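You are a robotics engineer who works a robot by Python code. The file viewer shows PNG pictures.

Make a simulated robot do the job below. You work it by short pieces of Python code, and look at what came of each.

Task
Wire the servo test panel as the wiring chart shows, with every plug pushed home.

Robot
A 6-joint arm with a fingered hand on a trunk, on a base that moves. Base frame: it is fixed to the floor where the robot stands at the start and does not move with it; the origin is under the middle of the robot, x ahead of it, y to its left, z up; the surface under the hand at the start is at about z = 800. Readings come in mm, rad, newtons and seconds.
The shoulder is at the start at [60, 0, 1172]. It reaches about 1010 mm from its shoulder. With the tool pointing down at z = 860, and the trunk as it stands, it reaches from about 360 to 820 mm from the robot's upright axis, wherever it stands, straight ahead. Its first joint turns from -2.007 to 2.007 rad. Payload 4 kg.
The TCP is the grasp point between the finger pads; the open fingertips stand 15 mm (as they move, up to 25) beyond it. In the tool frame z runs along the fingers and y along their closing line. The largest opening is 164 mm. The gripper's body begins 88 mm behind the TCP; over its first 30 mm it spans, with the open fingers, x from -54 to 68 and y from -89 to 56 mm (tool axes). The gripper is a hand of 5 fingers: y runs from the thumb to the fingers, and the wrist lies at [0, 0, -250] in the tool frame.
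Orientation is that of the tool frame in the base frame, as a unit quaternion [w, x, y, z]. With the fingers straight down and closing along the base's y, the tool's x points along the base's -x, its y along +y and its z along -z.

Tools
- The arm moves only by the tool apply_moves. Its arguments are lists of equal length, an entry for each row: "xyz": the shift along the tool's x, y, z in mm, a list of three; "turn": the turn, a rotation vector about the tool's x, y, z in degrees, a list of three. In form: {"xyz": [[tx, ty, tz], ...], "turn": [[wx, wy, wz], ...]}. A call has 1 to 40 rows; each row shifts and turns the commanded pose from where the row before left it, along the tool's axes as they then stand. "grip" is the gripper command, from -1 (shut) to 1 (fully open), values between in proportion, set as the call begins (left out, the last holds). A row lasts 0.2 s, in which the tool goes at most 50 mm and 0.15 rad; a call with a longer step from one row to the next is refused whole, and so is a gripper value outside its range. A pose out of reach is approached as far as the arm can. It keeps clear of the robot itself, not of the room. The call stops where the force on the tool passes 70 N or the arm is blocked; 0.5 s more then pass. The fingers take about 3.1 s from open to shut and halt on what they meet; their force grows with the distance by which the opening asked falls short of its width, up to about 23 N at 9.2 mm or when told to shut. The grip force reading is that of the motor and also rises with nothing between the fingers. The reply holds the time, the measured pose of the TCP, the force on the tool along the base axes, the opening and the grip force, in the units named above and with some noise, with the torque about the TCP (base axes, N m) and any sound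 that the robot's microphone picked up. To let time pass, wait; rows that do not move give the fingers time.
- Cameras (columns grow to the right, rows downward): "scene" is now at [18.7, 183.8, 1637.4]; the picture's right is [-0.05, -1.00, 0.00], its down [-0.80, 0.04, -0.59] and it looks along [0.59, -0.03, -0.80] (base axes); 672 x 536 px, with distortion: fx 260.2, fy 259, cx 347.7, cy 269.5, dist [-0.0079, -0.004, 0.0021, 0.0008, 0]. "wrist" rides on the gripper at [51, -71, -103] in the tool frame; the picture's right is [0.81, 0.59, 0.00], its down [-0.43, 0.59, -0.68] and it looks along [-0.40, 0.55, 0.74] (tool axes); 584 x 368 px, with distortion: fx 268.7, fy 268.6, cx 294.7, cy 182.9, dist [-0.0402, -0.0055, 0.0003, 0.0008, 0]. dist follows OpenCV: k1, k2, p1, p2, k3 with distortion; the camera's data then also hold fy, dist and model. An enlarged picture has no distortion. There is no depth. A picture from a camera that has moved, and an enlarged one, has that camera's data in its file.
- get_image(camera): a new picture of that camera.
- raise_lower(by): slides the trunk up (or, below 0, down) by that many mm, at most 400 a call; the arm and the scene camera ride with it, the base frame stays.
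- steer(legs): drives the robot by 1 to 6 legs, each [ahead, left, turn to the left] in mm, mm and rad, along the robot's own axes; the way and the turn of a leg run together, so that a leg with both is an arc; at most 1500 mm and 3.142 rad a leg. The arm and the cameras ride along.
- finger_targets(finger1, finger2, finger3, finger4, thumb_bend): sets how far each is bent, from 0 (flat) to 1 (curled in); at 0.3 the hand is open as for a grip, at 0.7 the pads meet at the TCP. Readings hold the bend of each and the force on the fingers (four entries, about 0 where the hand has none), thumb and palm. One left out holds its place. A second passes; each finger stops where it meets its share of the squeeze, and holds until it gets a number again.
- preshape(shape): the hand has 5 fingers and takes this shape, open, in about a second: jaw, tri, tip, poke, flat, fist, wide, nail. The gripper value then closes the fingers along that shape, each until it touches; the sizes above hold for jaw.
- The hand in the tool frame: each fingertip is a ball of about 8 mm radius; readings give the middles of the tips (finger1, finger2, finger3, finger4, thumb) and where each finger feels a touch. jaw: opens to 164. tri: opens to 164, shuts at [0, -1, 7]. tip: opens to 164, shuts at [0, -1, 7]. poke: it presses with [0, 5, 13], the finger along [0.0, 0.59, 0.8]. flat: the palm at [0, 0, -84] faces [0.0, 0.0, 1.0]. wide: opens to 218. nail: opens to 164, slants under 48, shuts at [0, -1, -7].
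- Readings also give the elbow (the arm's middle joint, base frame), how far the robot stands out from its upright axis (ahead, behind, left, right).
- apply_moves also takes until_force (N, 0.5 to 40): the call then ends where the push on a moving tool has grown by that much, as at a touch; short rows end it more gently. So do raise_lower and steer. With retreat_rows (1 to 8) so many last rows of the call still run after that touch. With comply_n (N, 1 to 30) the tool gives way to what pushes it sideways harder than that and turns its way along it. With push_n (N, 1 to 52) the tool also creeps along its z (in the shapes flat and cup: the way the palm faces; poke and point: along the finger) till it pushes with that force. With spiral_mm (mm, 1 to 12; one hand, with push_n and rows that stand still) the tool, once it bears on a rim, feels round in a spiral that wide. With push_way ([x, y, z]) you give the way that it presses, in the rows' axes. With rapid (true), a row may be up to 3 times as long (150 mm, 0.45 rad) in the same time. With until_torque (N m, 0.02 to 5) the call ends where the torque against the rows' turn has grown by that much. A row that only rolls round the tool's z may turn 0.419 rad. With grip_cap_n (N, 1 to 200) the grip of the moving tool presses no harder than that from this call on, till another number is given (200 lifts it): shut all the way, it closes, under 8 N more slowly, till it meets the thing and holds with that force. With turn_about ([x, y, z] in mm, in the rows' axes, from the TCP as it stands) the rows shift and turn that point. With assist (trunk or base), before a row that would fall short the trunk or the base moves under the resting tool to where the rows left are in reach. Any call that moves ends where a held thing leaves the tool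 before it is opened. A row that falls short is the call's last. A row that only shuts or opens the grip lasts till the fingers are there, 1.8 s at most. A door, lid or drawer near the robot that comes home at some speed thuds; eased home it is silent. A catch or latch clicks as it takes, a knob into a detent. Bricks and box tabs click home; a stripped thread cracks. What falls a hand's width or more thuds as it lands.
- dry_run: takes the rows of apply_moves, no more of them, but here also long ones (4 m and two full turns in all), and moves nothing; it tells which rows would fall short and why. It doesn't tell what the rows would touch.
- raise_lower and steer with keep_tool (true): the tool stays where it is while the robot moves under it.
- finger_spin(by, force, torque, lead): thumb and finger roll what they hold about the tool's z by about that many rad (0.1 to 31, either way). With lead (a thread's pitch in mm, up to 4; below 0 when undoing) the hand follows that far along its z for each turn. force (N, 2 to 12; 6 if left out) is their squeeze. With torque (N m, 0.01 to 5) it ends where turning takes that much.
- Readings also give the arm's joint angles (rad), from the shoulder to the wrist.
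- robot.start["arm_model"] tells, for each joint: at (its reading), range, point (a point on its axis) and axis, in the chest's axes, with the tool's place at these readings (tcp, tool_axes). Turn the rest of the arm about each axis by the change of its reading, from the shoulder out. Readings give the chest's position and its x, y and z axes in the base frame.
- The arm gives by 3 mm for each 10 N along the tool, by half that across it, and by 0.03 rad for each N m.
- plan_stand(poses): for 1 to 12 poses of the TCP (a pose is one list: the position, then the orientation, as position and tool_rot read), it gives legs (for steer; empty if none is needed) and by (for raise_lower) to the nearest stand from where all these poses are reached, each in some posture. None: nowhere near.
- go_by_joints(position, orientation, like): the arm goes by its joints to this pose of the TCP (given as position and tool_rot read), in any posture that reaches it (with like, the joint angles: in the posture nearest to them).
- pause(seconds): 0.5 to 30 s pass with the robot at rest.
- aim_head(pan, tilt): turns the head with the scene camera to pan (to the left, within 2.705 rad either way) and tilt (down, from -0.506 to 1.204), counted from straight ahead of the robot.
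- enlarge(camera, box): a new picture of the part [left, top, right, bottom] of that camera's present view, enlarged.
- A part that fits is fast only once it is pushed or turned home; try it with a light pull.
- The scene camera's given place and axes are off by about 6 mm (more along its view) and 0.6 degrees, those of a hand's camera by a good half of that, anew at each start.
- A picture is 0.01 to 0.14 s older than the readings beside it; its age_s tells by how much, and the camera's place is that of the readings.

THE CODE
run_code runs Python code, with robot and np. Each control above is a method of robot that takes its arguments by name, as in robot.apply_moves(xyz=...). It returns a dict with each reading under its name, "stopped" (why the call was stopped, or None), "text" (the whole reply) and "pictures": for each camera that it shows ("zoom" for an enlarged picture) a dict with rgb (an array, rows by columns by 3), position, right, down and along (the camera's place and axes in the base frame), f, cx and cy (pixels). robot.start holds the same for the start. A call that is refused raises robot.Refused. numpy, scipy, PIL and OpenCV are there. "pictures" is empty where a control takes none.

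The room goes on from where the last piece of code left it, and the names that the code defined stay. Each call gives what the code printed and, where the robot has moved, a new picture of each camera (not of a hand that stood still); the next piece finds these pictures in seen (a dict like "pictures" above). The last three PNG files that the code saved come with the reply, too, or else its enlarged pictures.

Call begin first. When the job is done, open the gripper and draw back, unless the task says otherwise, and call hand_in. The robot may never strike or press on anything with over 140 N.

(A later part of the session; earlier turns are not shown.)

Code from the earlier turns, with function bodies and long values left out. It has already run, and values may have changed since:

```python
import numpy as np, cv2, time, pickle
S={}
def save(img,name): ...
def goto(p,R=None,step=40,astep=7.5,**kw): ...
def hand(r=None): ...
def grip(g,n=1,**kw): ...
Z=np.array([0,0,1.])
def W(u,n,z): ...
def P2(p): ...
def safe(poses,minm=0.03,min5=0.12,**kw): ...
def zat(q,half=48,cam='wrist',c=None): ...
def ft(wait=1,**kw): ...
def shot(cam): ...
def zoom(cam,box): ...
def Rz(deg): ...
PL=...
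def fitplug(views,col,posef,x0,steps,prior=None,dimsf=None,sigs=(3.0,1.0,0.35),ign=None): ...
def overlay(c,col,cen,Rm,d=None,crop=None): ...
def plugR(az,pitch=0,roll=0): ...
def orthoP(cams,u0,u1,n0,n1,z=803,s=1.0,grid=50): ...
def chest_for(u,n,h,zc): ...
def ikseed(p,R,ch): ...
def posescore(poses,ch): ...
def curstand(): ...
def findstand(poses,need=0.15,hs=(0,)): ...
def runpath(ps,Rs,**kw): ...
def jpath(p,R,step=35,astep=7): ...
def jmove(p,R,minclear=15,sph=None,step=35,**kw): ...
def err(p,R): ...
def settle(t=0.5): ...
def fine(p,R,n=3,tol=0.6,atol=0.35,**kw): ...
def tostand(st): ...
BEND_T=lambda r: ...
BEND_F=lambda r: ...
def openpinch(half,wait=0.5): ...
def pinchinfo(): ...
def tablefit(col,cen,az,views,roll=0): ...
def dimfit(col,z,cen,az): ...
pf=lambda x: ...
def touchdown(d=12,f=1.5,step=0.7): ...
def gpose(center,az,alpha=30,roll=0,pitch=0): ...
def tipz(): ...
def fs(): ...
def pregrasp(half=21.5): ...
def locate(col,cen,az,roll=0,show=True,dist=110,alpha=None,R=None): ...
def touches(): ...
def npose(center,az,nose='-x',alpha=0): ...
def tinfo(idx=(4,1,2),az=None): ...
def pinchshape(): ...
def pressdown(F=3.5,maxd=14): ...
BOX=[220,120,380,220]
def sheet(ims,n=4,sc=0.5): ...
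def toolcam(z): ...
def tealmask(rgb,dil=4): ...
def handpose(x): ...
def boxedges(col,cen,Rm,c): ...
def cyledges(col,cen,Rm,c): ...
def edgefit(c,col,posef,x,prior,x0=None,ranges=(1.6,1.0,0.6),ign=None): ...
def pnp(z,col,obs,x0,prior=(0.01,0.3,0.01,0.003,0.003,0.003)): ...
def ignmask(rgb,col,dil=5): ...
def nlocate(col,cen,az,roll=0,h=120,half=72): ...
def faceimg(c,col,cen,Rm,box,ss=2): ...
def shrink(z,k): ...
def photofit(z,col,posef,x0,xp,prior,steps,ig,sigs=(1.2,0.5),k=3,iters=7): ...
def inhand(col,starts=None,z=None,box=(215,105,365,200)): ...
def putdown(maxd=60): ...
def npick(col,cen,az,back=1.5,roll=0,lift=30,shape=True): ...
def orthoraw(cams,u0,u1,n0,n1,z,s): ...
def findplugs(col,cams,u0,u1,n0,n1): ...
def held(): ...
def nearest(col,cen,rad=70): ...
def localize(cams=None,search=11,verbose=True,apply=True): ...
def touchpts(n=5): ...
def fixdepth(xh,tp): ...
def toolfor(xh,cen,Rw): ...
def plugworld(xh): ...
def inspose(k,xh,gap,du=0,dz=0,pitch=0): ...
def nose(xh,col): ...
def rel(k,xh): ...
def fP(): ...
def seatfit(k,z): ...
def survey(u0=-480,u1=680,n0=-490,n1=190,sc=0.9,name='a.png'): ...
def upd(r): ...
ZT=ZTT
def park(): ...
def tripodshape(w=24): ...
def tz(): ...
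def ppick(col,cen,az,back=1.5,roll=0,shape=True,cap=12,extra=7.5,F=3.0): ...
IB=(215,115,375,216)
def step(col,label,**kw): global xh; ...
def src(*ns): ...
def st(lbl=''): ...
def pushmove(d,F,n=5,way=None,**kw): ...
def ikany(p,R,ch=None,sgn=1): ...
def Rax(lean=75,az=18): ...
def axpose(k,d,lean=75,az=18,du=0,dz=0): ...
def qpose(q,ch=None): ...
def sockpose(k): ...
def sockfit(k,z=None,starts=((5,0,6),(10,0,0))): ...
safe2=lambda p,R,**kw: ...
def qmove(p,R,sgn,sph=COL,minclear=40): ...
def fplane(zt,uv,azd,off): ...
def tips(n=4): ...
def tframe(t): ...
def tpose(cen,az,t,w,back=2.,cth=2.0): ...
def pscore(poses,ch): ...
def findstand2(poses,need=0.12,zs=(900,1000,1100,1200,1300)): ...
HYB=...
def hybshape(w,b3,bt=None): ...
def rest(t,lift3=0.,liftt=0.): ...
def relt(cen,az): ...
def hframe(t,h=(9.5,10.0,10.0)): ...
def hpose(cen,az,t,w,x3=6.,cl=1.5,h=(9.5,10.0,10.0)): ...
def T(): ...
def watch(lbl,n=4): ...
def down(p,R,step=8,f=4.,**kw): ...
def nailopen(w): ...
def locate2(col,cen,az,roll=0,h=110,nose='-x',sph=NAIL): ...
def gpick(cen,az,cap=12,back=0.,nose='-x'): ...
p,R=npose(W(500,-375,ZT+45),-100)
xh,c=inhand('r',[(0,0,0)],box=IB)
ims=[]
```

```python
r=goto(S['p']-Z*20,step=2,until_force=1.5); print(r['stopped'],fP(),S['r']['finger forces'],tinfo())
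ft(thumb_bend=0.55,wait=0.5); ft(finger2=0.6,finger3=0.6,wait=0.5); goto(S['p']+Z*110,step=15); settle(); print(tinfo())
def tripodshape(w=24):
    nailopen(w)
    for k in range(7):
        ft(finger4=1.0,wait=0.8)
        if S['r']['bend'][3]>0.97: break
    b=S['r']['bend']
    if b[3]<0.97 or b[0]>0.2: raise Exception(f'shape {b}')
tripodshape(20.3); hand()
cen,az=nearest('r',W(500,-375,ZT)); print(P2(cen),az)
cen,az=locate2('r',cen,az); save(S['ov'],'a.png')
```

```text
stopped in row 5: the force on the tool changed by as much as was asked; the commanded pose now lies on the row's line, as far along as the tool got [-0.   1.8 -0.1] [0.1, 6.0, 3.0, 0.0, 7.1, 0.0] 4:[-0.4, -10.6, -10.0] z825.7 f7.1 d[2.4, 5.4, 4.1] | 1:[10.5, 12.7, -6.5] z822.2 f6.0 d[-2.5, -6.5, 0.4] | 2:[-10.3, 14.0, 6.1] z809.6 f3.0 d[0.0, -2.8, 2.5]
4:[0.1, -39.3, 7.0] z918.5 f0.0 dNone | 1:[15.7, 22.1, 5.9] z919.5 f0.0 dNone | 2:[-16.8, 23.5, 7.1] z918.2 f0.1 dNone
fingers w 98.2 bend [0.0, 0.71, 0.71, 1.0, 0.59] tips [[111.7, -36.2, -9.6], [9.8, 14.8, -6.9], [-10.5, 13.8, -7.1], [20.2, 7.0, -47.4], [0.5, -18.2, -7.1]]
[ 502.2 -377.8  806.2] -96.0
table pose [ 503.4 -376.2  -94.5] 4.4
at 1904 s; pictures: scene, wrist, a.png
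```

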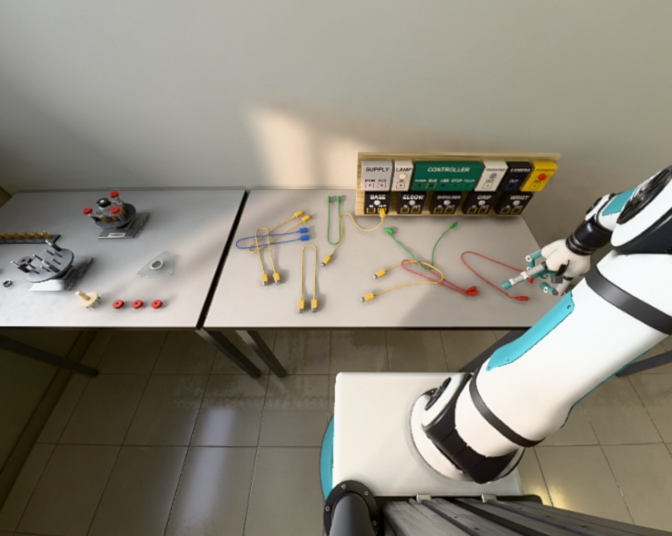

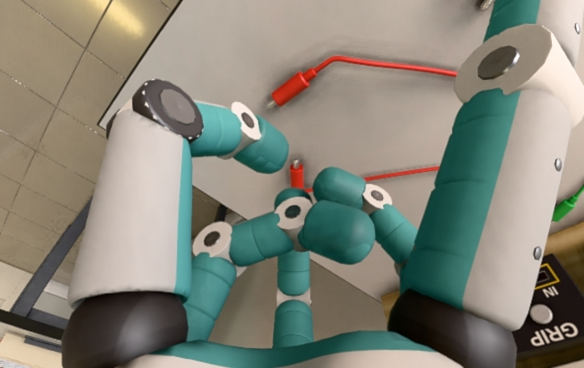

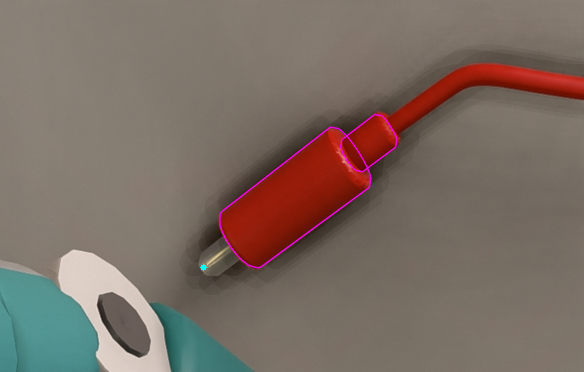

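```python
def godown(cen,az,back=1.5,F=2.5):
    t=np.array(S['r']['fingertips']); ym=(t[4][1]+(t[1][1]+t[2][1])/2)/2
    p,R=npose(np.r_[(cen-plugR(az)[:,0]*back)[:2],ZT+10],az); p=p-R[:,1]*(ym+1)
    safe([(p+Z*40,R)]); down(p+Z*10,R); e=fine(p+Z*9,R); pressdown(F)
    zs=(S['p']+np.array(S['r']['fingertips'])@S['R'].T)[[4,1,2],2]-ZT
    print('down',relt(cen,az),fP(),S['r']['finger forces'])
    if zs.min()>10 or zs.max()>12.5: raise Exception(f'NOT ON TABLE {zs}')
godown(cen,az,back=3)
t0=S['r']['time']
r=upd(robot.apply_moves(xyz=[[0,0,0.02]]*2,turn=[[0,0,0]]*2,grip=-1,grip_cap_n=12)); print(r['time']-t0,r['bend'],r['fingertips'],r['finger forces'])
r=ft(finger4=1.0,wait=0); print(r['time']-t0,r['bend'],r['fingertips'],r['finger forces'])
settle(); hand(); print(tinfo(),fP())
save(zoom('wrist',BOX)['rgb'],'a.png')
```

```text
down [[-4.3, -15.0, 8.0], [-14.8, 16.8, 8.8], [6.4, 16.7, 8.4]] [0.9 4.  0.5] [0.0, 1.7, 1.9, 0.0, 0.4, 0.0]
0.900000000000091 [0.0, 0.74, 0.74, 0.0, 0.59] [[111.8, -36.7, -10.3], [7.4, 6.8, -6.9], [-6.5, 6.5, -6.7], [-110.4, -35.7, -10.0], [0.1, -16.9, -7.7]] [0.1, 0.0, 4.6, 0.1, 2.3, 0.0]
2.2000000000000455 [0.0, 0.74, 0.74, 0.12, 0.55] [[111.8, -36.7, -10.3], [7.4, 6.8, -6.9], [-6.7, 7.2, -7.7], [-106.6, -33.7, -5.4], [0.3, -26.0, -7.5]] [0.1, 0.0, 0.1, 1.9, 4.9, 0.1]
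fingers w 97.6 bend [0.0, 0.74, 0.74, 0.12, 0.55] tips [[111.8, -36.7, -10.3], [7.4, 6.8, -6.9], [-6.7, 7.2, -7.7], [-104.2, -34.0, -4.0], [0.3, -26.0, -7.5]]
4:[0.3, -26.0, -7.5] z808.8 f4.7 d[1.4, 5.4, 8.7] | 1:[7.4, 6.8, -6.9] z807.9 f0.0 dNone | 2:[-6.7, 7.2, -7.7] z808.8 f0.0 dNone [ 0.3  6.5 -1.8]
at 1923 s; pictures: scene, wrist, a.png
```

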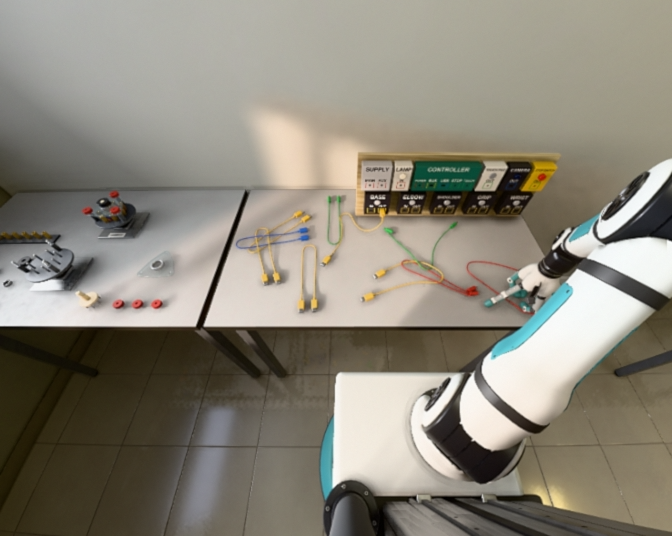

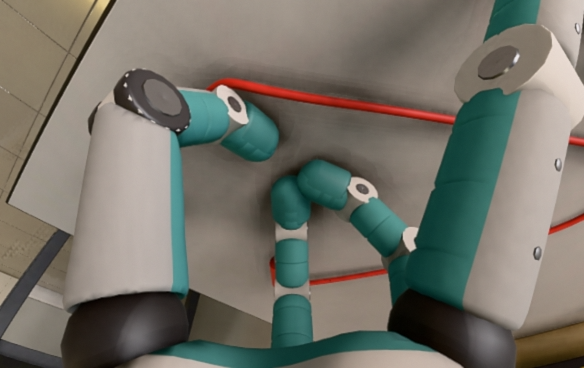

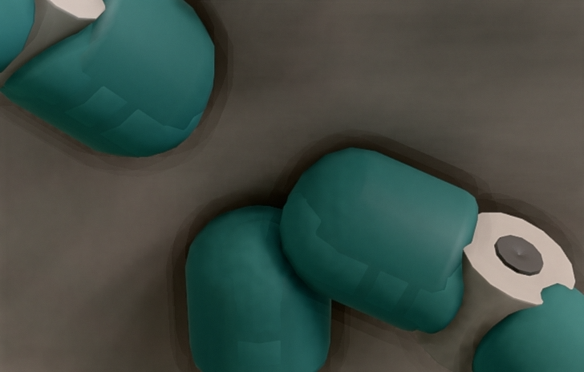

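```python
goto(S['p']+Z*130,step=15); settle(); hand()
c=shot('wrist'); save(orthoP([c],380,680,-520,-200,ZT+6,2.0),'a.png'); print(findplugs('r',[c],380,680,-520,-200))
```

```text
fingers w 97.6 bend [0.0, 0.74, 0.74, 0.14, 0.56] tips [[111.8, -36.7, -10.3], [7.4, 6.8, -6.9], [-6.7, 7.2, -7.7], [-103.2, -33.8, -2.3], [-0.6, -26.5, -4.7]]
[]
at 1924 s; pictures: scene, wrist, a.png
```

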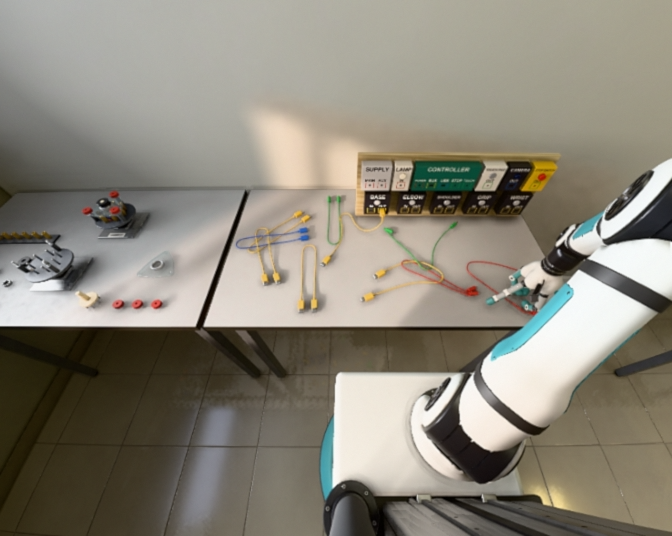

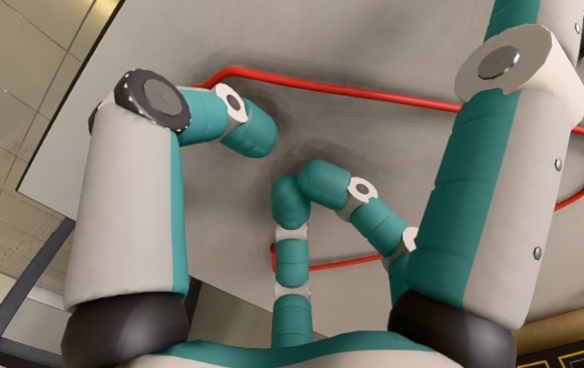

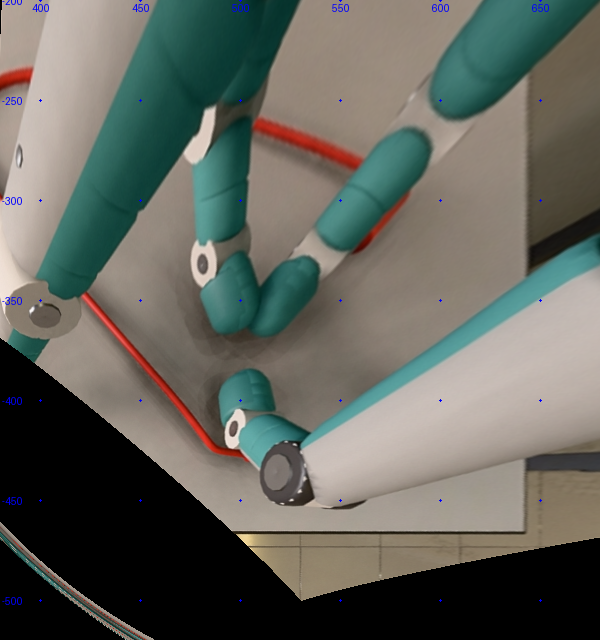

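```python
print(P2(S['p']),S['r']['stopped'])
def up(h=110,step=15):
    z1=S['p'][2]+h
    for k in range(3):
        r=goto(np.r_[S['p'][:2],z1],step=step)
        if r['stopped']: print('up:',r['stopped'])
        if S['p'][2]>z1-4: break
    settle()
up(115); print(P2(S['p']))
tripodshape(20.3)
cen,az=nearest('r',W(525,-425,ZT),40); print(P2(cen),az)
cen,az=locate2('r',cen,az); save(S['ov'],'a.png')
```

```text
[ 500.123 -373.853  813.   ] None
[ 498.68  -373.344  928.3  ]
[ 525.7 -430.9  806.2] -96.0
table pose [ 526.  -430.2  -95.6] 5.3
at 1944 s; pictures: scene, wrist, a.png
```

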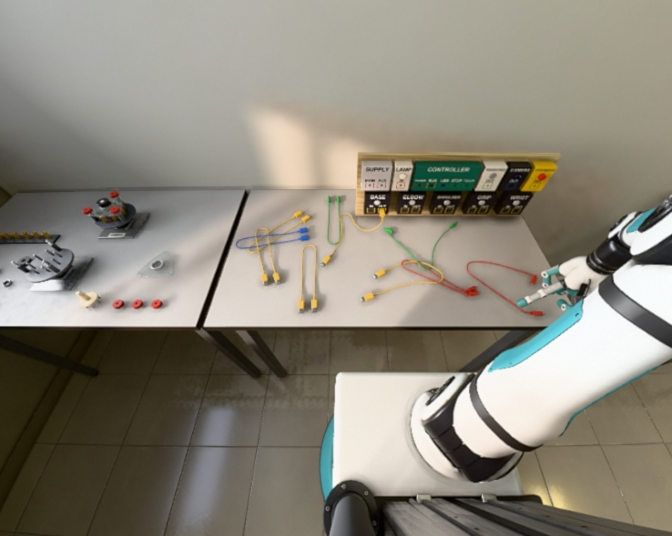

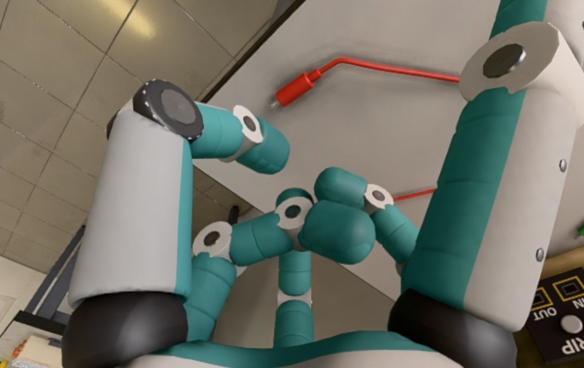

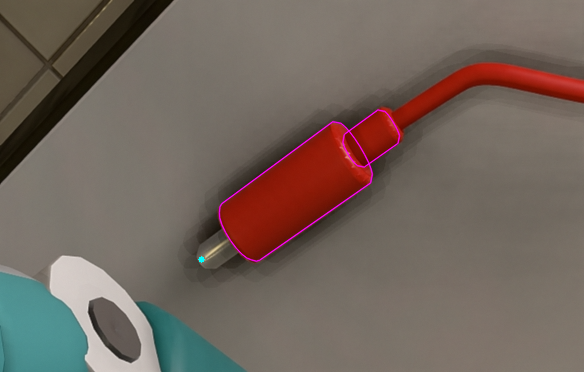

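```python
godown(cen,az,back=2.5,F=2.0)
ft(thumb_bend=1.0,finger2=1.0,finger3=1.0,wait=0.5); print('shut',tinfo(),fP()); ims=[zoom('wrist',BOX)['rgb']]
up(18,4); print('lifted',tinfo()); 
if held():
    xh,c=inhand('r',[(0,0,0)],box=IB); print(xh.round(1),c); ims.append(S['ov'])
    p,R=npose(W(500,-370,ZT+28),-95); safe([(p,R)],step=10); settle(); print(tinfo())
sheet(ims,2,0.8)
```

```text
down [[-1.2, -16.3, 7.8], [-12.6, 16.1, 6.2], [9.8, 16.8, 7.4]] [-0.3  2.1  0.6] [0.0, 1.3, 0.4, 0.1, 0.6, 0.1]
shut 4:[-0.5, -11.7, -3.9] z808.0 f20.2 d[0.2, 4.9, 6.4] | 1:[8.9, 13.0, -5.5] z809.6 f3.6 d[-0.6, -6.6, 1.8] | 2:[-9.2, 11.7, -5.4] z809.5 f3.7 d[0.3, -5.4, 1.4] [-1.  12.3 -2.1]
lifted 4:[-0.2, -14.0, 0.3] z823.2 f4.9 d[0.7, 6.0, 0.4] | 1:[9.5, 10.5, -5.9] z829.5 f2.8 d[-0.5, -6.8, 7.1] | 2:[-8.6, 11.7, -6.2] z829.7 f2.7 d[-0.8, -7.8, 8.0]
[-0.9 -3.2 -2.4  3.2  3.7 -0. ] 6.482923844285484
4:[-0.2, -14.0, 0.3] z820.5 f4.7 d[0.9, 5.9, -0.5] | 1:[9.5, 10.5, -5.9] z826.8 f2.5 d[-0.8, -6.6, 6.8] | 2:[-8.6, 11.7, -6.2] z826.9 f2.7 d[-0.1, -7.2, 6.6]
at 1966 s; pictures: scene, wrist, a.png
```

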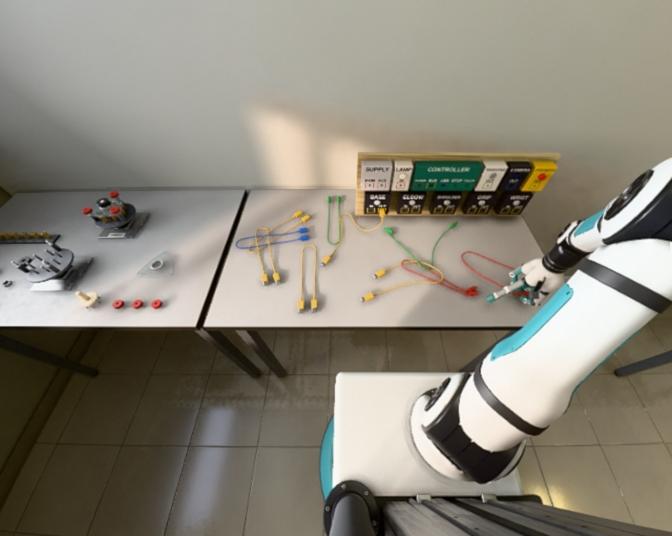

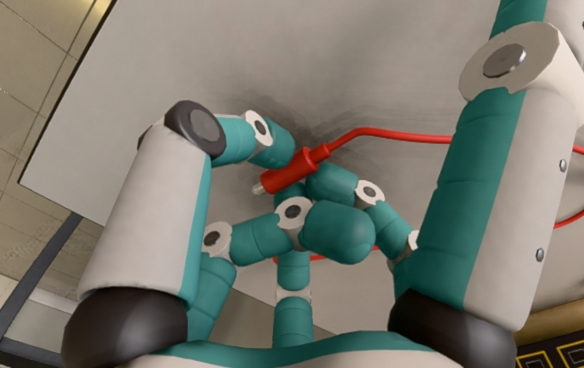

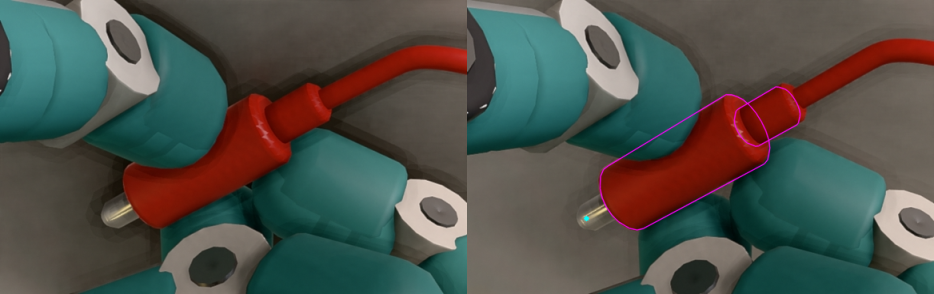

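```python
ims=[]
for lbl,kw in (('f3 .70',dict(finger3=0.70)),('f3 .70',dict(finger3=0.70)),('f2 1',dict(finger2=1.0)),('f2 1',dict(finger2=1.0))):
    if not step('r',lbl,**kw): break
print(S['r']['bend'])
sheet(ims,2,0.8)
```

```text
f3 .70 4:[0.0, -15.5, 0.9] z819.9 f4.6 d[0.2, 7.1, 1.5] | 1:[7.7, 9.8, -6.3] z827.1 f1.4 d[0.2, -6.3, 7.8] | 2:[-6.3, 8.9, 1.1] z819.6 f3.9 d[0.5, -5.7, 0.3] 
      [ 0.2 -4.9  1.   3.2  7.  -0. ] 6.2
f3 .70 LOST 4:[-0.2, -9.8, -3.2] z824.1 f0.0 dNone | 1:[8.0, 7.9, -6.5] z827.4 f0.0 dNone | 2:[-3.6, 6.6, 6.6] z814.3 f0.1 dNone
[0.0, 0.74, 0.7, 1.0, 0.65]
at 1969 s; pictures: scene, wrist, a.png
```

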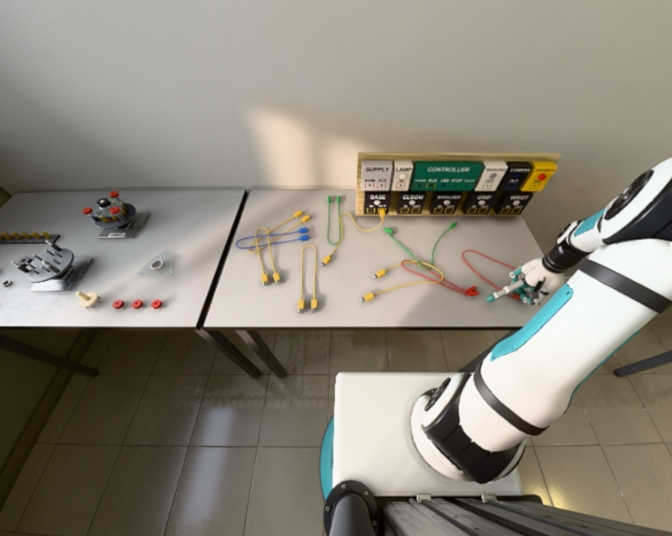

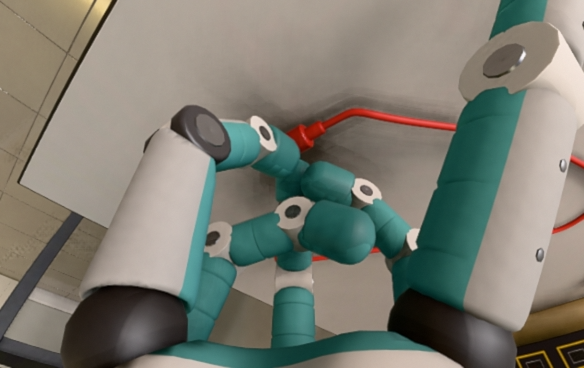

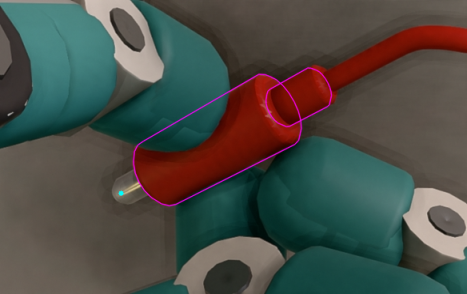

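```python
up(110); tripodshape(25); hand()
cen,az=nearest('r',W(500,-370,ZT),40); cen,az=locate2('r',cen,az)
def godown(cen,az,back=1.5,F=2.5,w=None,cl=1.0):
    t=np.array(S['r']['fingertips']); yf=(t[1][1]+t[2][1])/2
    ym=(t[4][1]+yf)/2 if w is None else yf-8-cl-w/2
    p,R=npose(np.r_[(cen-plugR(az)[:,0]*back)[:2],ZT+10],az); p=p-R[:,1]*(ym+1)
    safe([(p+Z*40,R)]); down(p+Z*10,R); e=fine(p+Z*9,R); pressdown(F)
    zs=(S['p']+np.array(S['r']['fingertips'])@S['R'].T)[[4,1,2],2]-ZT
    print('down',relt(cen,az),fP(),S['r']['finger forces'])
    if zs.min()>10 or zs.max()>12.5: raise Exception(f'NOT ON TABLE {zs}')
def cap(n): upd(robot.apply_moves(xyz=[[0,0,0]],turn=[[0,0,0]],grip_cap_n=n))
godown(cen,az,back=1.0,F=1.0,w=12.8); cap(14)
ft(thumb_bend=1.0,wait=0.5); print('shut',tinfo(),fP()); ims=[zoom('wrist',BOX)['rgb']]
up(12,4); print('lifted',tinfo()); 
if held():
    xh,c=inhand('r',[(0,0,0)],box=IB); print(xh.round(1),c); ims.append(S['ov'])
sheet(ims,2,0.8)
```

```text
fingers w 98.5 bend [0.0, 0.7, 0.7, 1.0, 0.58] tips [[111.9, -37.8, -9.8], [12.8, 15.7, -7.4], [-11.9, 16.6, -7.5], [19.4, 5.7, -46.7], [0.6, -20.9, -7.3]]
table pose [ 497.7 -375.7  -96.4] 4.5
down [[-1.7, -20.5, 8.4], [-13.3, 15.7, 7.9], [10.7, 17.6, 7.5]] [-0.4  3.   0.1] [0.5, 1.0, 0.3, 0.0, 1.2, 0.1]
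shut 4:[0.0, -13.0, -6.0] z808.6 f7.0 d[1.5, 3.2, 7.8] | 1:[12.1, 15.9, -6.6] z809.2 f0.0 dNone | 2:[-12.1, 17.6, -7.8] z810.4 f0.0 dNone [-0.   7.2 -2.1]
lifted 4:[-1.1, -15.2, -3.3] z819.3 f0.0 dNone | 1:[12.1, 15.9, -6.6] z822.6 f0.1 dNone | 2:[-12.1, 17.6, -7.8] z823.9 f0.0 dNone
at 2007 s; pictures: scene, wrist, a.png
```

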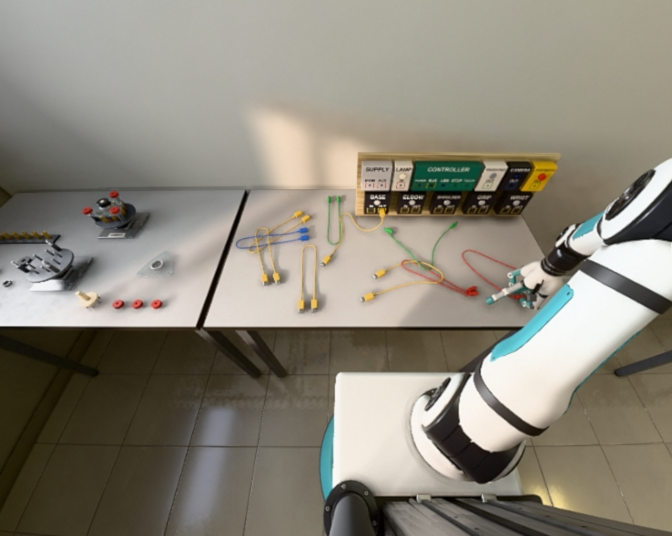

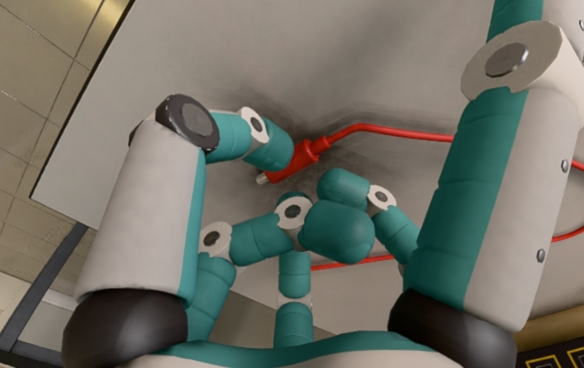

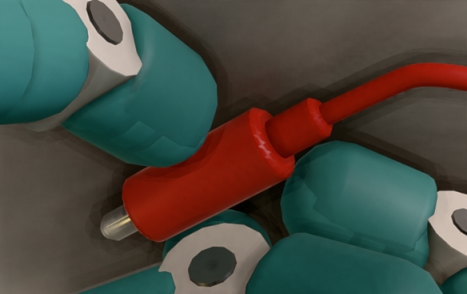

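```python
def hybshape(w,b3):
    if S['p'][2]<ZT+110: raise Exception('too low to reshape')
    tripodshape(w)
    for k in range(6):
        ft(finger1=1.0,wait=0.5)
        if S['r']['bend'][0]>0.875: break
    ft(wait=0.6,finger3=b3); ft(wait=0.5,finger3=b3); b=S['r']['bend']
    if b[0]<0.86 or b[3]<0.96: raise Exception(f'shape {b}')
    return np.array(S['r']['fingertips'])
up(125); t=hybshape(20,0.655); hand()
cen,az=nearest('r',W(500,-372,ZT),40); print(P2(cen),az)
tt=t.copy(); tt[4]=[0,-14,-0.5]; H=(9.3,10.6,10.0); F=hframe(tt,H); print(F,np.degrees(np.arcsin(F[2,0])),((t-t[2])@F)[[4,1]])
p,R=hpose(cen,az,tt,12.8,h=H); print(findstand2([(p,R),(p+Z*70,R)]),curstand())
```

```text
fingers w 18.0 bend [0.89, 0.71, 0.65, 1.0, 0.61] tips [[-13.2, 5.3, -25.9], [11.1, 15.5, -6.8], [-10.4, 14.2, 6.1], [21.6, 7.9, -50.5], [0.4, -18.4, -7.0]]
[ 497.  -375.4  806.2] -99.0
[[-0.868 -0.022 -0.495]
 [-0.051  0.998  0.045]
 [ 0.493  0.064 -0.868]] 29.55207660890701 [[-14.187 -33.602   4.542]
 [-25.1    -0.      0.6  ]]
((np.float64(150.7820148532708), np.float64(-796.0818340039478), 0, 1048.2), np.float64(0.2184375297663646), [array([ 0.535,  0.428,  0.   ,  2.176, -1.075,  0.518,  0.533]), array([ 0.535,  0.267,  0.   ,  2.17 , -0.857,  0.615,  0.276])]) (np.float64(150.7820148532708), np.float64(-796.0818340039478), np.float64(-0.003934753370314847), 1048.2)
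at 2033 s; pictures: scene, wrist
```

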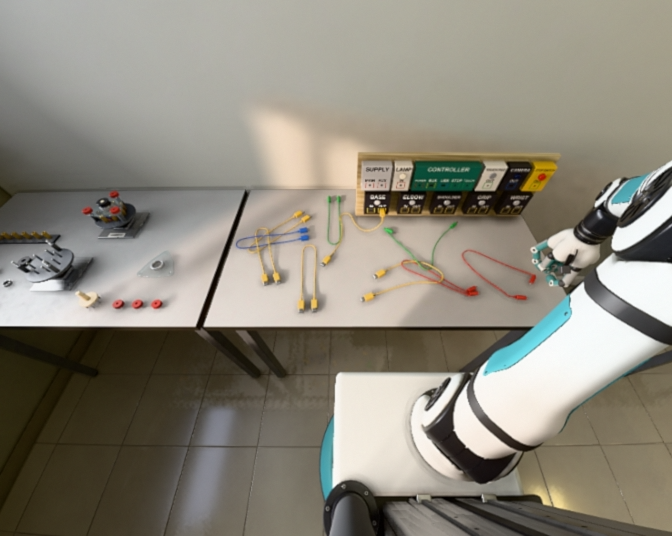

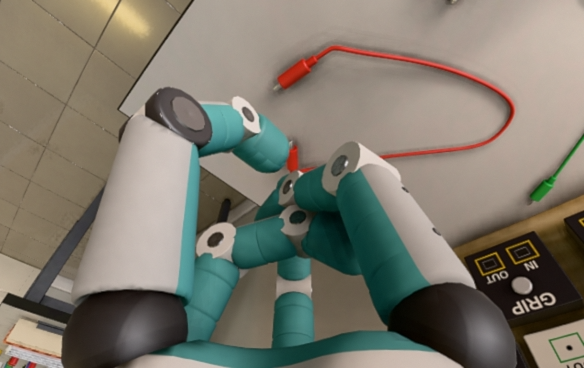

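```python
def look(col,cen,az,roll=0):
    z=zat(cen,72); c0=cen.copy()
    for k in range(2):
        x,cost,(cen,Rm)=tablefit(col,cen,az,[z],roll); az=x[2]
        if cost<12: break
    S['ov']=overlay(z,col,cen,Rm); print('table pose',x.round(1),round(cost,1))
    if not 0.3<cost<45 or np.linalg.norm(cen-c0)>22: raise Exception('bad fit')
    return cen,x[2]
jmove(p+Z*65,R,sph=HYB); settle(0.8); cen,az=look('r',cen,az)
p,R=hpose(cen,az,tt,12.8,x3=10.5,cl=1.0,h=H)
safe([(p+Z*35,R)]); down(p+Z*8,R); print(fine(p+Z*7,R))
pressdown(1.0); print('down',tinfo(),fP(),relt(cen,az),T()); ims=[zoom('wrist',BOX)['rgb']]
ft(thumb_bend=1.0,wait=0.5); print('shut',tinfo(),fP(),relt(cen,az),S['r']['bend']); ims.append(zoom('wrist',BOX)['rgb'])
up(12,4); print('lifted',tinfo(),fP()); ims.append(zoom('wrist',BOX)['rgb'])
sheet(ims,3,0.7)
```

```text
table pose [ 498.1 -375.3  -96.6] 2.9
(np.float64(0.30662651528040114), np.float64(0.2168916308285403))
down 4:[0.4, -18.4, -7.0] z813.2 f0.0 dNone | 1:[11.1, 15.5, -6.8] z809.3 f0.0 dNone | 2:[-10.5, 14.9, 7.7] z807.4 f2.6 d[3.6, 2.4, 7.6] [-0.9  2.1 -0.4] [[-3.8, -19.3, 13.5], [-14.6, 14.4, 9.6], [11.3, 15.1, 7.7]] [None, None, [-6.9, 17.3, 15.3], None, None]
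shut 4:[-0.2, -0.3, -10.2] z820.2 f21.1 d[3.8, 3.8, 3.9] | 1:[11.5, 21.2, -4.5] z810.6 f7.1 d[-0.1, -4.5, 1.8] | 2:[-12.7, 17.1, 7.9] z811.6 f6.5 d[1.3, -6.1, -0.3] [-0.9  4.8 -0.4] [[-6.2, -1.3, 20.5], [-14.7, 20.3, 10.9], [12.7, 17.5, 11.9]] [0.9, 0.67, 0.63, 1.0, 0.86]
up: stopped in row 3: the held thing left the tool; the commanded pose is now the measured one
lifted 4:[-0.3, 3.6, -11.1] z834.7 f0.1 dNone | 1:[10.2, 11.9, -9.8] z828.7 f0.1 dNone | 2:[-10.2, 15.1, 6.1] z825.2 f0.0 dNone [-0.3 -0.2  0.1]
at 2052 s; pictures: scene, wrist, a.png
```

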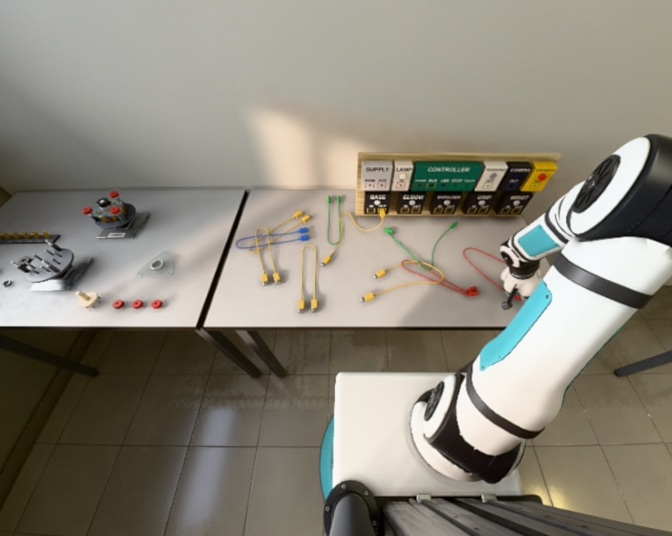

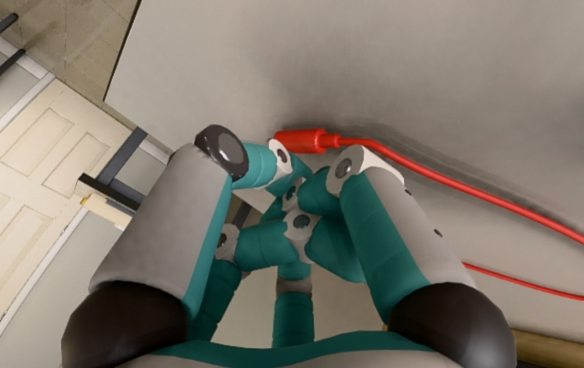

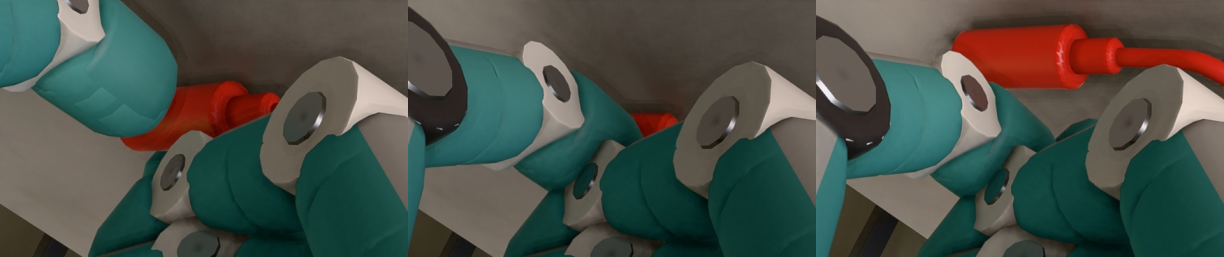

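```python
up(125); t=hybshape(19,0.66); hand()
cen,az=nearest('r',W(500,-372,ZT),40); print(P2(cen),az)
H=(8.0,9.0,9.2); F=hframe(t,H); print(F,np.degrees(np.arcsin(F[2,0])),((t-t[2])@F)[[4,1]])
p,R=hpose(cen,az,t,12.8,h=H)
jmove(p+Z*65,R,sph=HYB); settle(0.8); cen,az=look('r',cen,az)
p,R=hpose(cen,az,t,12.8,x3=11,cl=1.2,h=H)
safe([(p+Z*35,R)]); down(p+Z*8,R); print(fine(p+Z*7,R))
pressdown(2.5); print('down',tinfo(),fP(),relt(cen,az),T()); ims=[zoom('wrist',BOX)['rgb']]; cap(12)
ft(thumb_bend=1.0,wait=0.5); print('shut',tinfo(),fP(),relt(cen,az),S['r']['bend']); ims.append(zoom('wrist',BOX)['rgb'])
up(12,4); print('lifted',tinfo(),fP()); ims.append(zoom('wrist',BOX)['rgb'])
sheet(ims,3,0.7)
```

```text
fingers w 17.3 bend [0.89, 0.71, 0.66, 1.0, 0.6] tips [[-16.1, 4.4, -25.4], [10.6, 13.9, -7.8], [-9.6, 12.7, 6.1], [20.6, 7.7, -50.4], [-0.2, -16.7, -7.4]]
[ 499.6 -376.4  806.2] -108.0
[[-0.818  0.087 -0.568]
 [-0.051  0.974  0.223]
 [ 0.573  0.211 -0.792]] 34.936590773784474 [[-13.932 -30.65   -1.2  ]
 [-24.549   0.     -0.2  ]]
table pose [ 499.3 -375.9 -105.3] 4.7
(np.float64(0.32796176228782853), np.float64(0.48346645555114215))
down 4:[-0.2, -15.8, -8.1] z810.9 f4.4 d[5.9, -24.6, 2.8] | 1:[10.6, 13.9, -7.8] z810.7 f0.0 dNone | 2:[-9.6, 12.7, 6.1] z811.1 f0.1 dNone [-0.2  4.6 -0.4] [[-2.9, -15.6, 11.2], [-13.1, 14.3, 11.0], [11.4, 14.4, 11.4]] [None, None, None, None, [5.7, -40.4, -5.3]]
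shut 4:[0.1, -12.0, -5.1] z808.8 f4.7 d[3.0, 1.8, 4.1] | 1:[9.6, 13.5, -7.6] z810.8 f0.5 d[1.3, -7.0, 1.6] | 2:[-8.9, 12.7, 6.8] z809.8 f1.0 d[-0.2, -6.2, 0.0] [-0.5  3.9 -0.4] [[-1.7, -11.2, 9.1], [-12.2, 13.9, 11.1], [11.2, 14.6, 10.1]] [0.88, 0.71, 0.67, 1.0, 0.65]
up: stopped in row 3: the held thing left the tool; the commanded pose is now the measured one
lifted 4:[0.0, -11.0, -3.9] z820.3 f0.0 dNone | 1:[9.6, 13.5, -7.6] z823.1 f0.0 dNone | 2:[-9.3, 14.0, 6.5] z822.8 f0.0 dNone [-0.3 -0.3  0.3]
at 2098 s; pictures: scene, wrist, a.png
```

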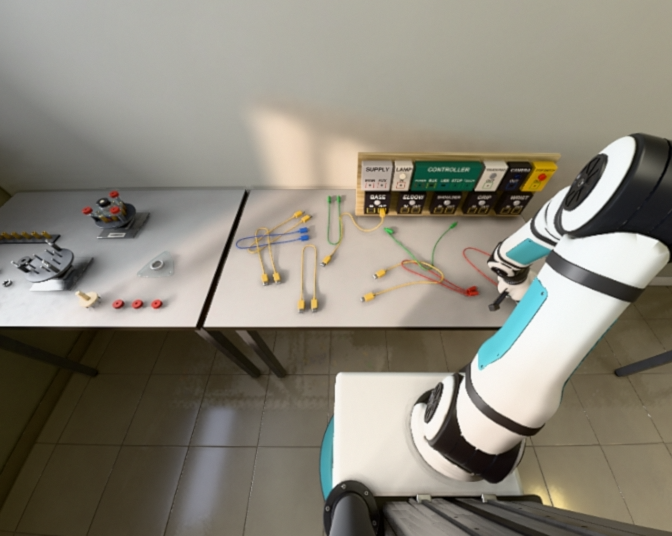

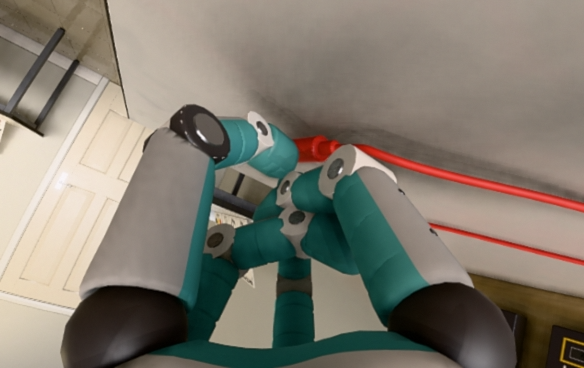

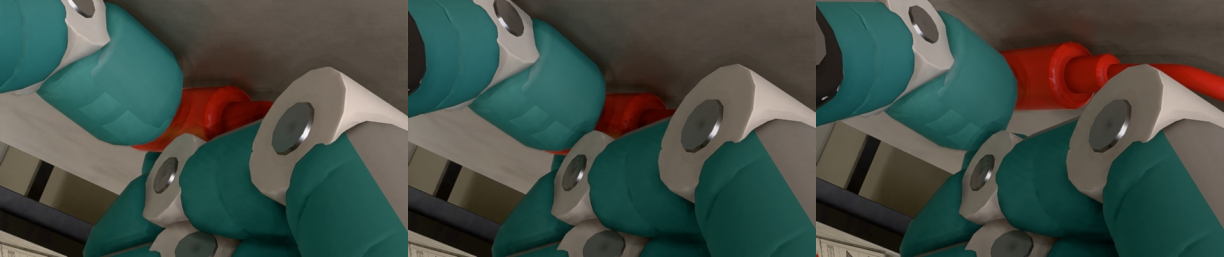

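```python
def tpick(col,cen,az,w,b3,H,x3,cl,capn,F=2.0,shape=True):
    global ims
    Wd=PL[col]['W']
    if shape: t=hybshape(w,b3)
    t=np.array(S['r']['fingertips']); Fm=hframe(t,H); print('pitch',np.degrees(np.arcsin(Fm[2,0])).round(1),((t-t[2])@Fm)[[4,1]].round(1).tolist())
    p,R=hpose(cen,az,t,Wd,h=H); jmove(p+Z*65,R,sph=HYB); settle(0.8); cen,az=look(col,cen,az); S['last']=(cen,az)
    p,R=hpose(cen,az,t,Wd,x3=x3,cl=cl,h=H)
    safe([(p+Z*35,R)]); down(p+Z*10,R); fine(p+Z*9,R,tol=0.45)
    pressdown(F); print('down',relt(cen,az),fP(),S['r']['finger forces'],T()); ims=[zoom('wrist',BOX)['rgb']]; cap(capn)
    ft(thumb_bend=1.0,wait=0.5); print('shut',tinfo(),fP(),relt(cen,az)); ims.append(zoom('wrist',BOX)['rgb'])
    up(12,4); print('lifted',tinfo(),fP()); ims.append(zoom('wrist',BOX)['rgb'])
    return held()
up(125); cen,az=nearest('r',W(500,-372,ZT),40)
ok=tpick('r',cen,az,17,0.665,(10.5,9.3,9.5),10.5,0.3,16)
sheet(ims,3,0.7)
```

```text
pitch 34.3 [[-13.7, -31.0, 1.0], [-23.5, -0.0, -0.2]]
table pose [ 562.8 -303.9  -36.3] 66.7
Traceback (most recent call last):
  File "code166", line 14, in <module>
    ok=tpick('r',cen,az,17,0.665,(10.5,9.3,9.5),10.5,0.3,16)
  File "code166", line 6, in tpick
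    p,R=hpose(cen,az,t,Wd,h=H); jmove(p+Z*65,R,sph=HYB); settle(0.8); cen,az=look(col,cen,az); S['last']=(cen,az)
                                                                             ~~~~^^^^^^^^^^^^
  File "code164", line 7, in look
    if not 0.3<cost<45 or np.linalg.norm(cen-c0)>22: raise Exception('bad fit')
                                                     ^^^^^^^^^^^^^^^^^^^^^^^^^^
Exception: bad fit
at 2130 s; pictures: scene, wrist, 2408_zoom.png
```

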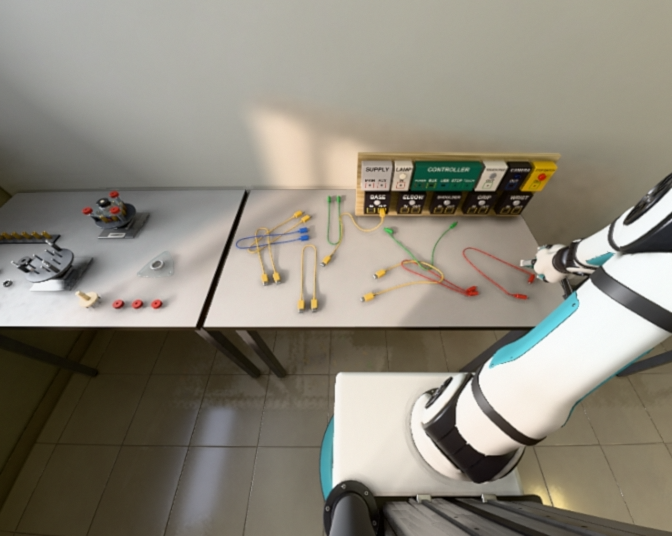

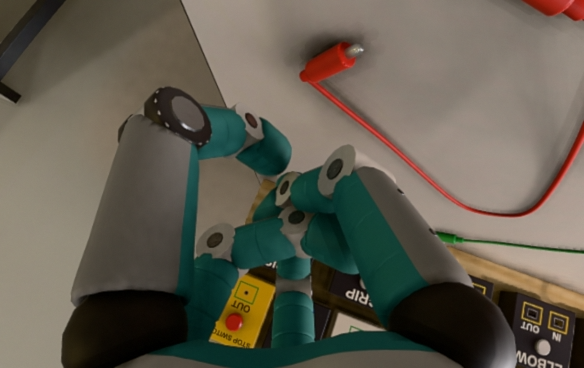

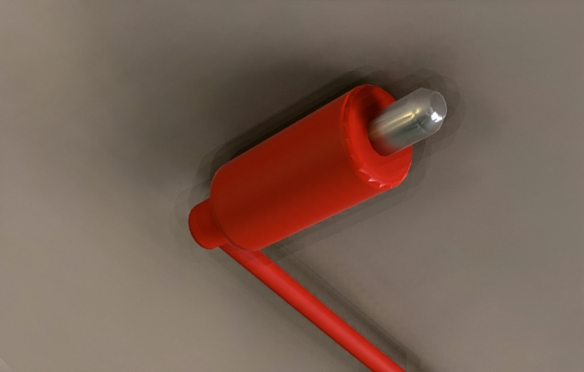

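```python
ok=tpick('r',W(499.5,-375,ZT+6.4),-103,17,0.665,(10.5,9.3,9.5),10.5,0.3,16,shape=False)
sheet(ims,3,0.7)
```

```text
pitch 34.3 [[-14.1, -31.9, 1.0], [-23.5, 0.0, -0.2]]
table pose [ 500.7 -370.7 -101.6] 3.8
down [[-3.5, -16.8, 10.8], [-13.0, 14.7, 10.1], [11.1, 13.8, 10.0]] [-0.4  3.2 -0.3] [0.0, 0.1, 3.6, 0.1, 0.0, 0.1] [None, None, [-5.4, 15.1, 16.1], None, None]
shut 4:[-0.5, -3.4, -7.0] z814.2 f16.4 d[0.9, 4.8, 7.0] | 1:[9.9, 21.1, -4.0] z809.8 f8.1 d[-1.4, -4.7, 1.7] | 2:[-10.9, 17.0, 8.4] z810.8 f5.8 d[3.0, -5.4, -0.6] [-0.7  3.6 -1.1] [[-3.6, -4.8, 14.5], [-11.5, 20.4, 10.1], [12.8, 17.2, 11.1]]
lifted 4:[-0.5, 1.3, -9.9] z830.9 f0.0 dNone | 1:[10.2, 14.0, -7.1] z824.6 f0.0 dNone | 2:[-9.9, 8.1, 5.3] z825.0 f0.0 dNone [ 0.1 -0.1  0. ]
at 2152 s; pictures: scene, wrist, a.png
```

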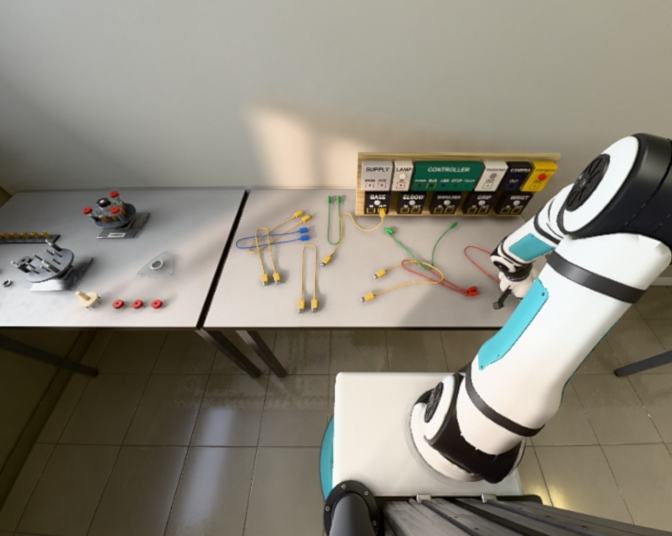

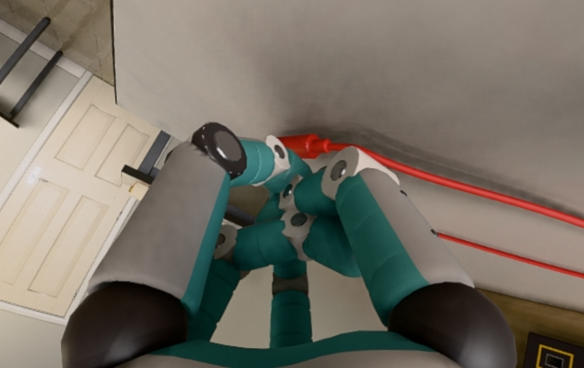

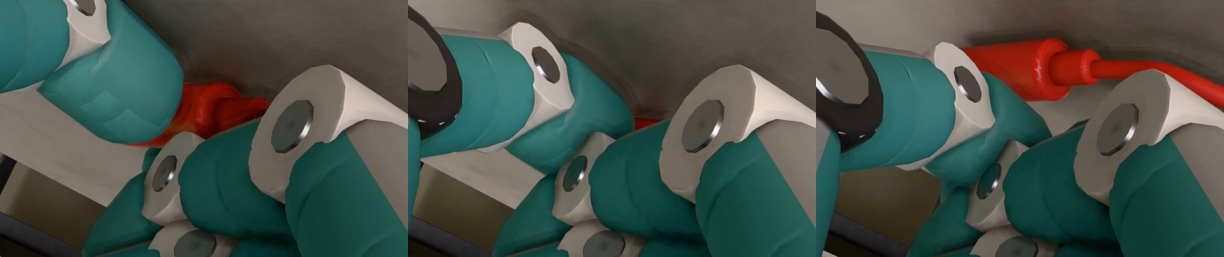

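```python
up(140); upd(robot.preshape(shape='jaw')); settle(1.5); grip(-1,14,grip_cap_n=200); hand()
upd(robot.raise_lower(by=150.)); settle()
p,R=npose(W(640,-420,1120),-60); jmove(p,R); settle()
cams=survey(-100,680,-490,30,1.5)
```

```text
jaw w 0.1 bend [0.67, 0.67, 0.67, 0.66, 0.7] tips [[6.4, -0.5, 10.4], [6.0, 9.4, 8.9], [-2.8, 6.0, 10.2], [-8.1, -1.1, 10.4], [-0.2, -8.4, 8.3]]
at 2172 s; pictures: scene, wrist, a.png
```

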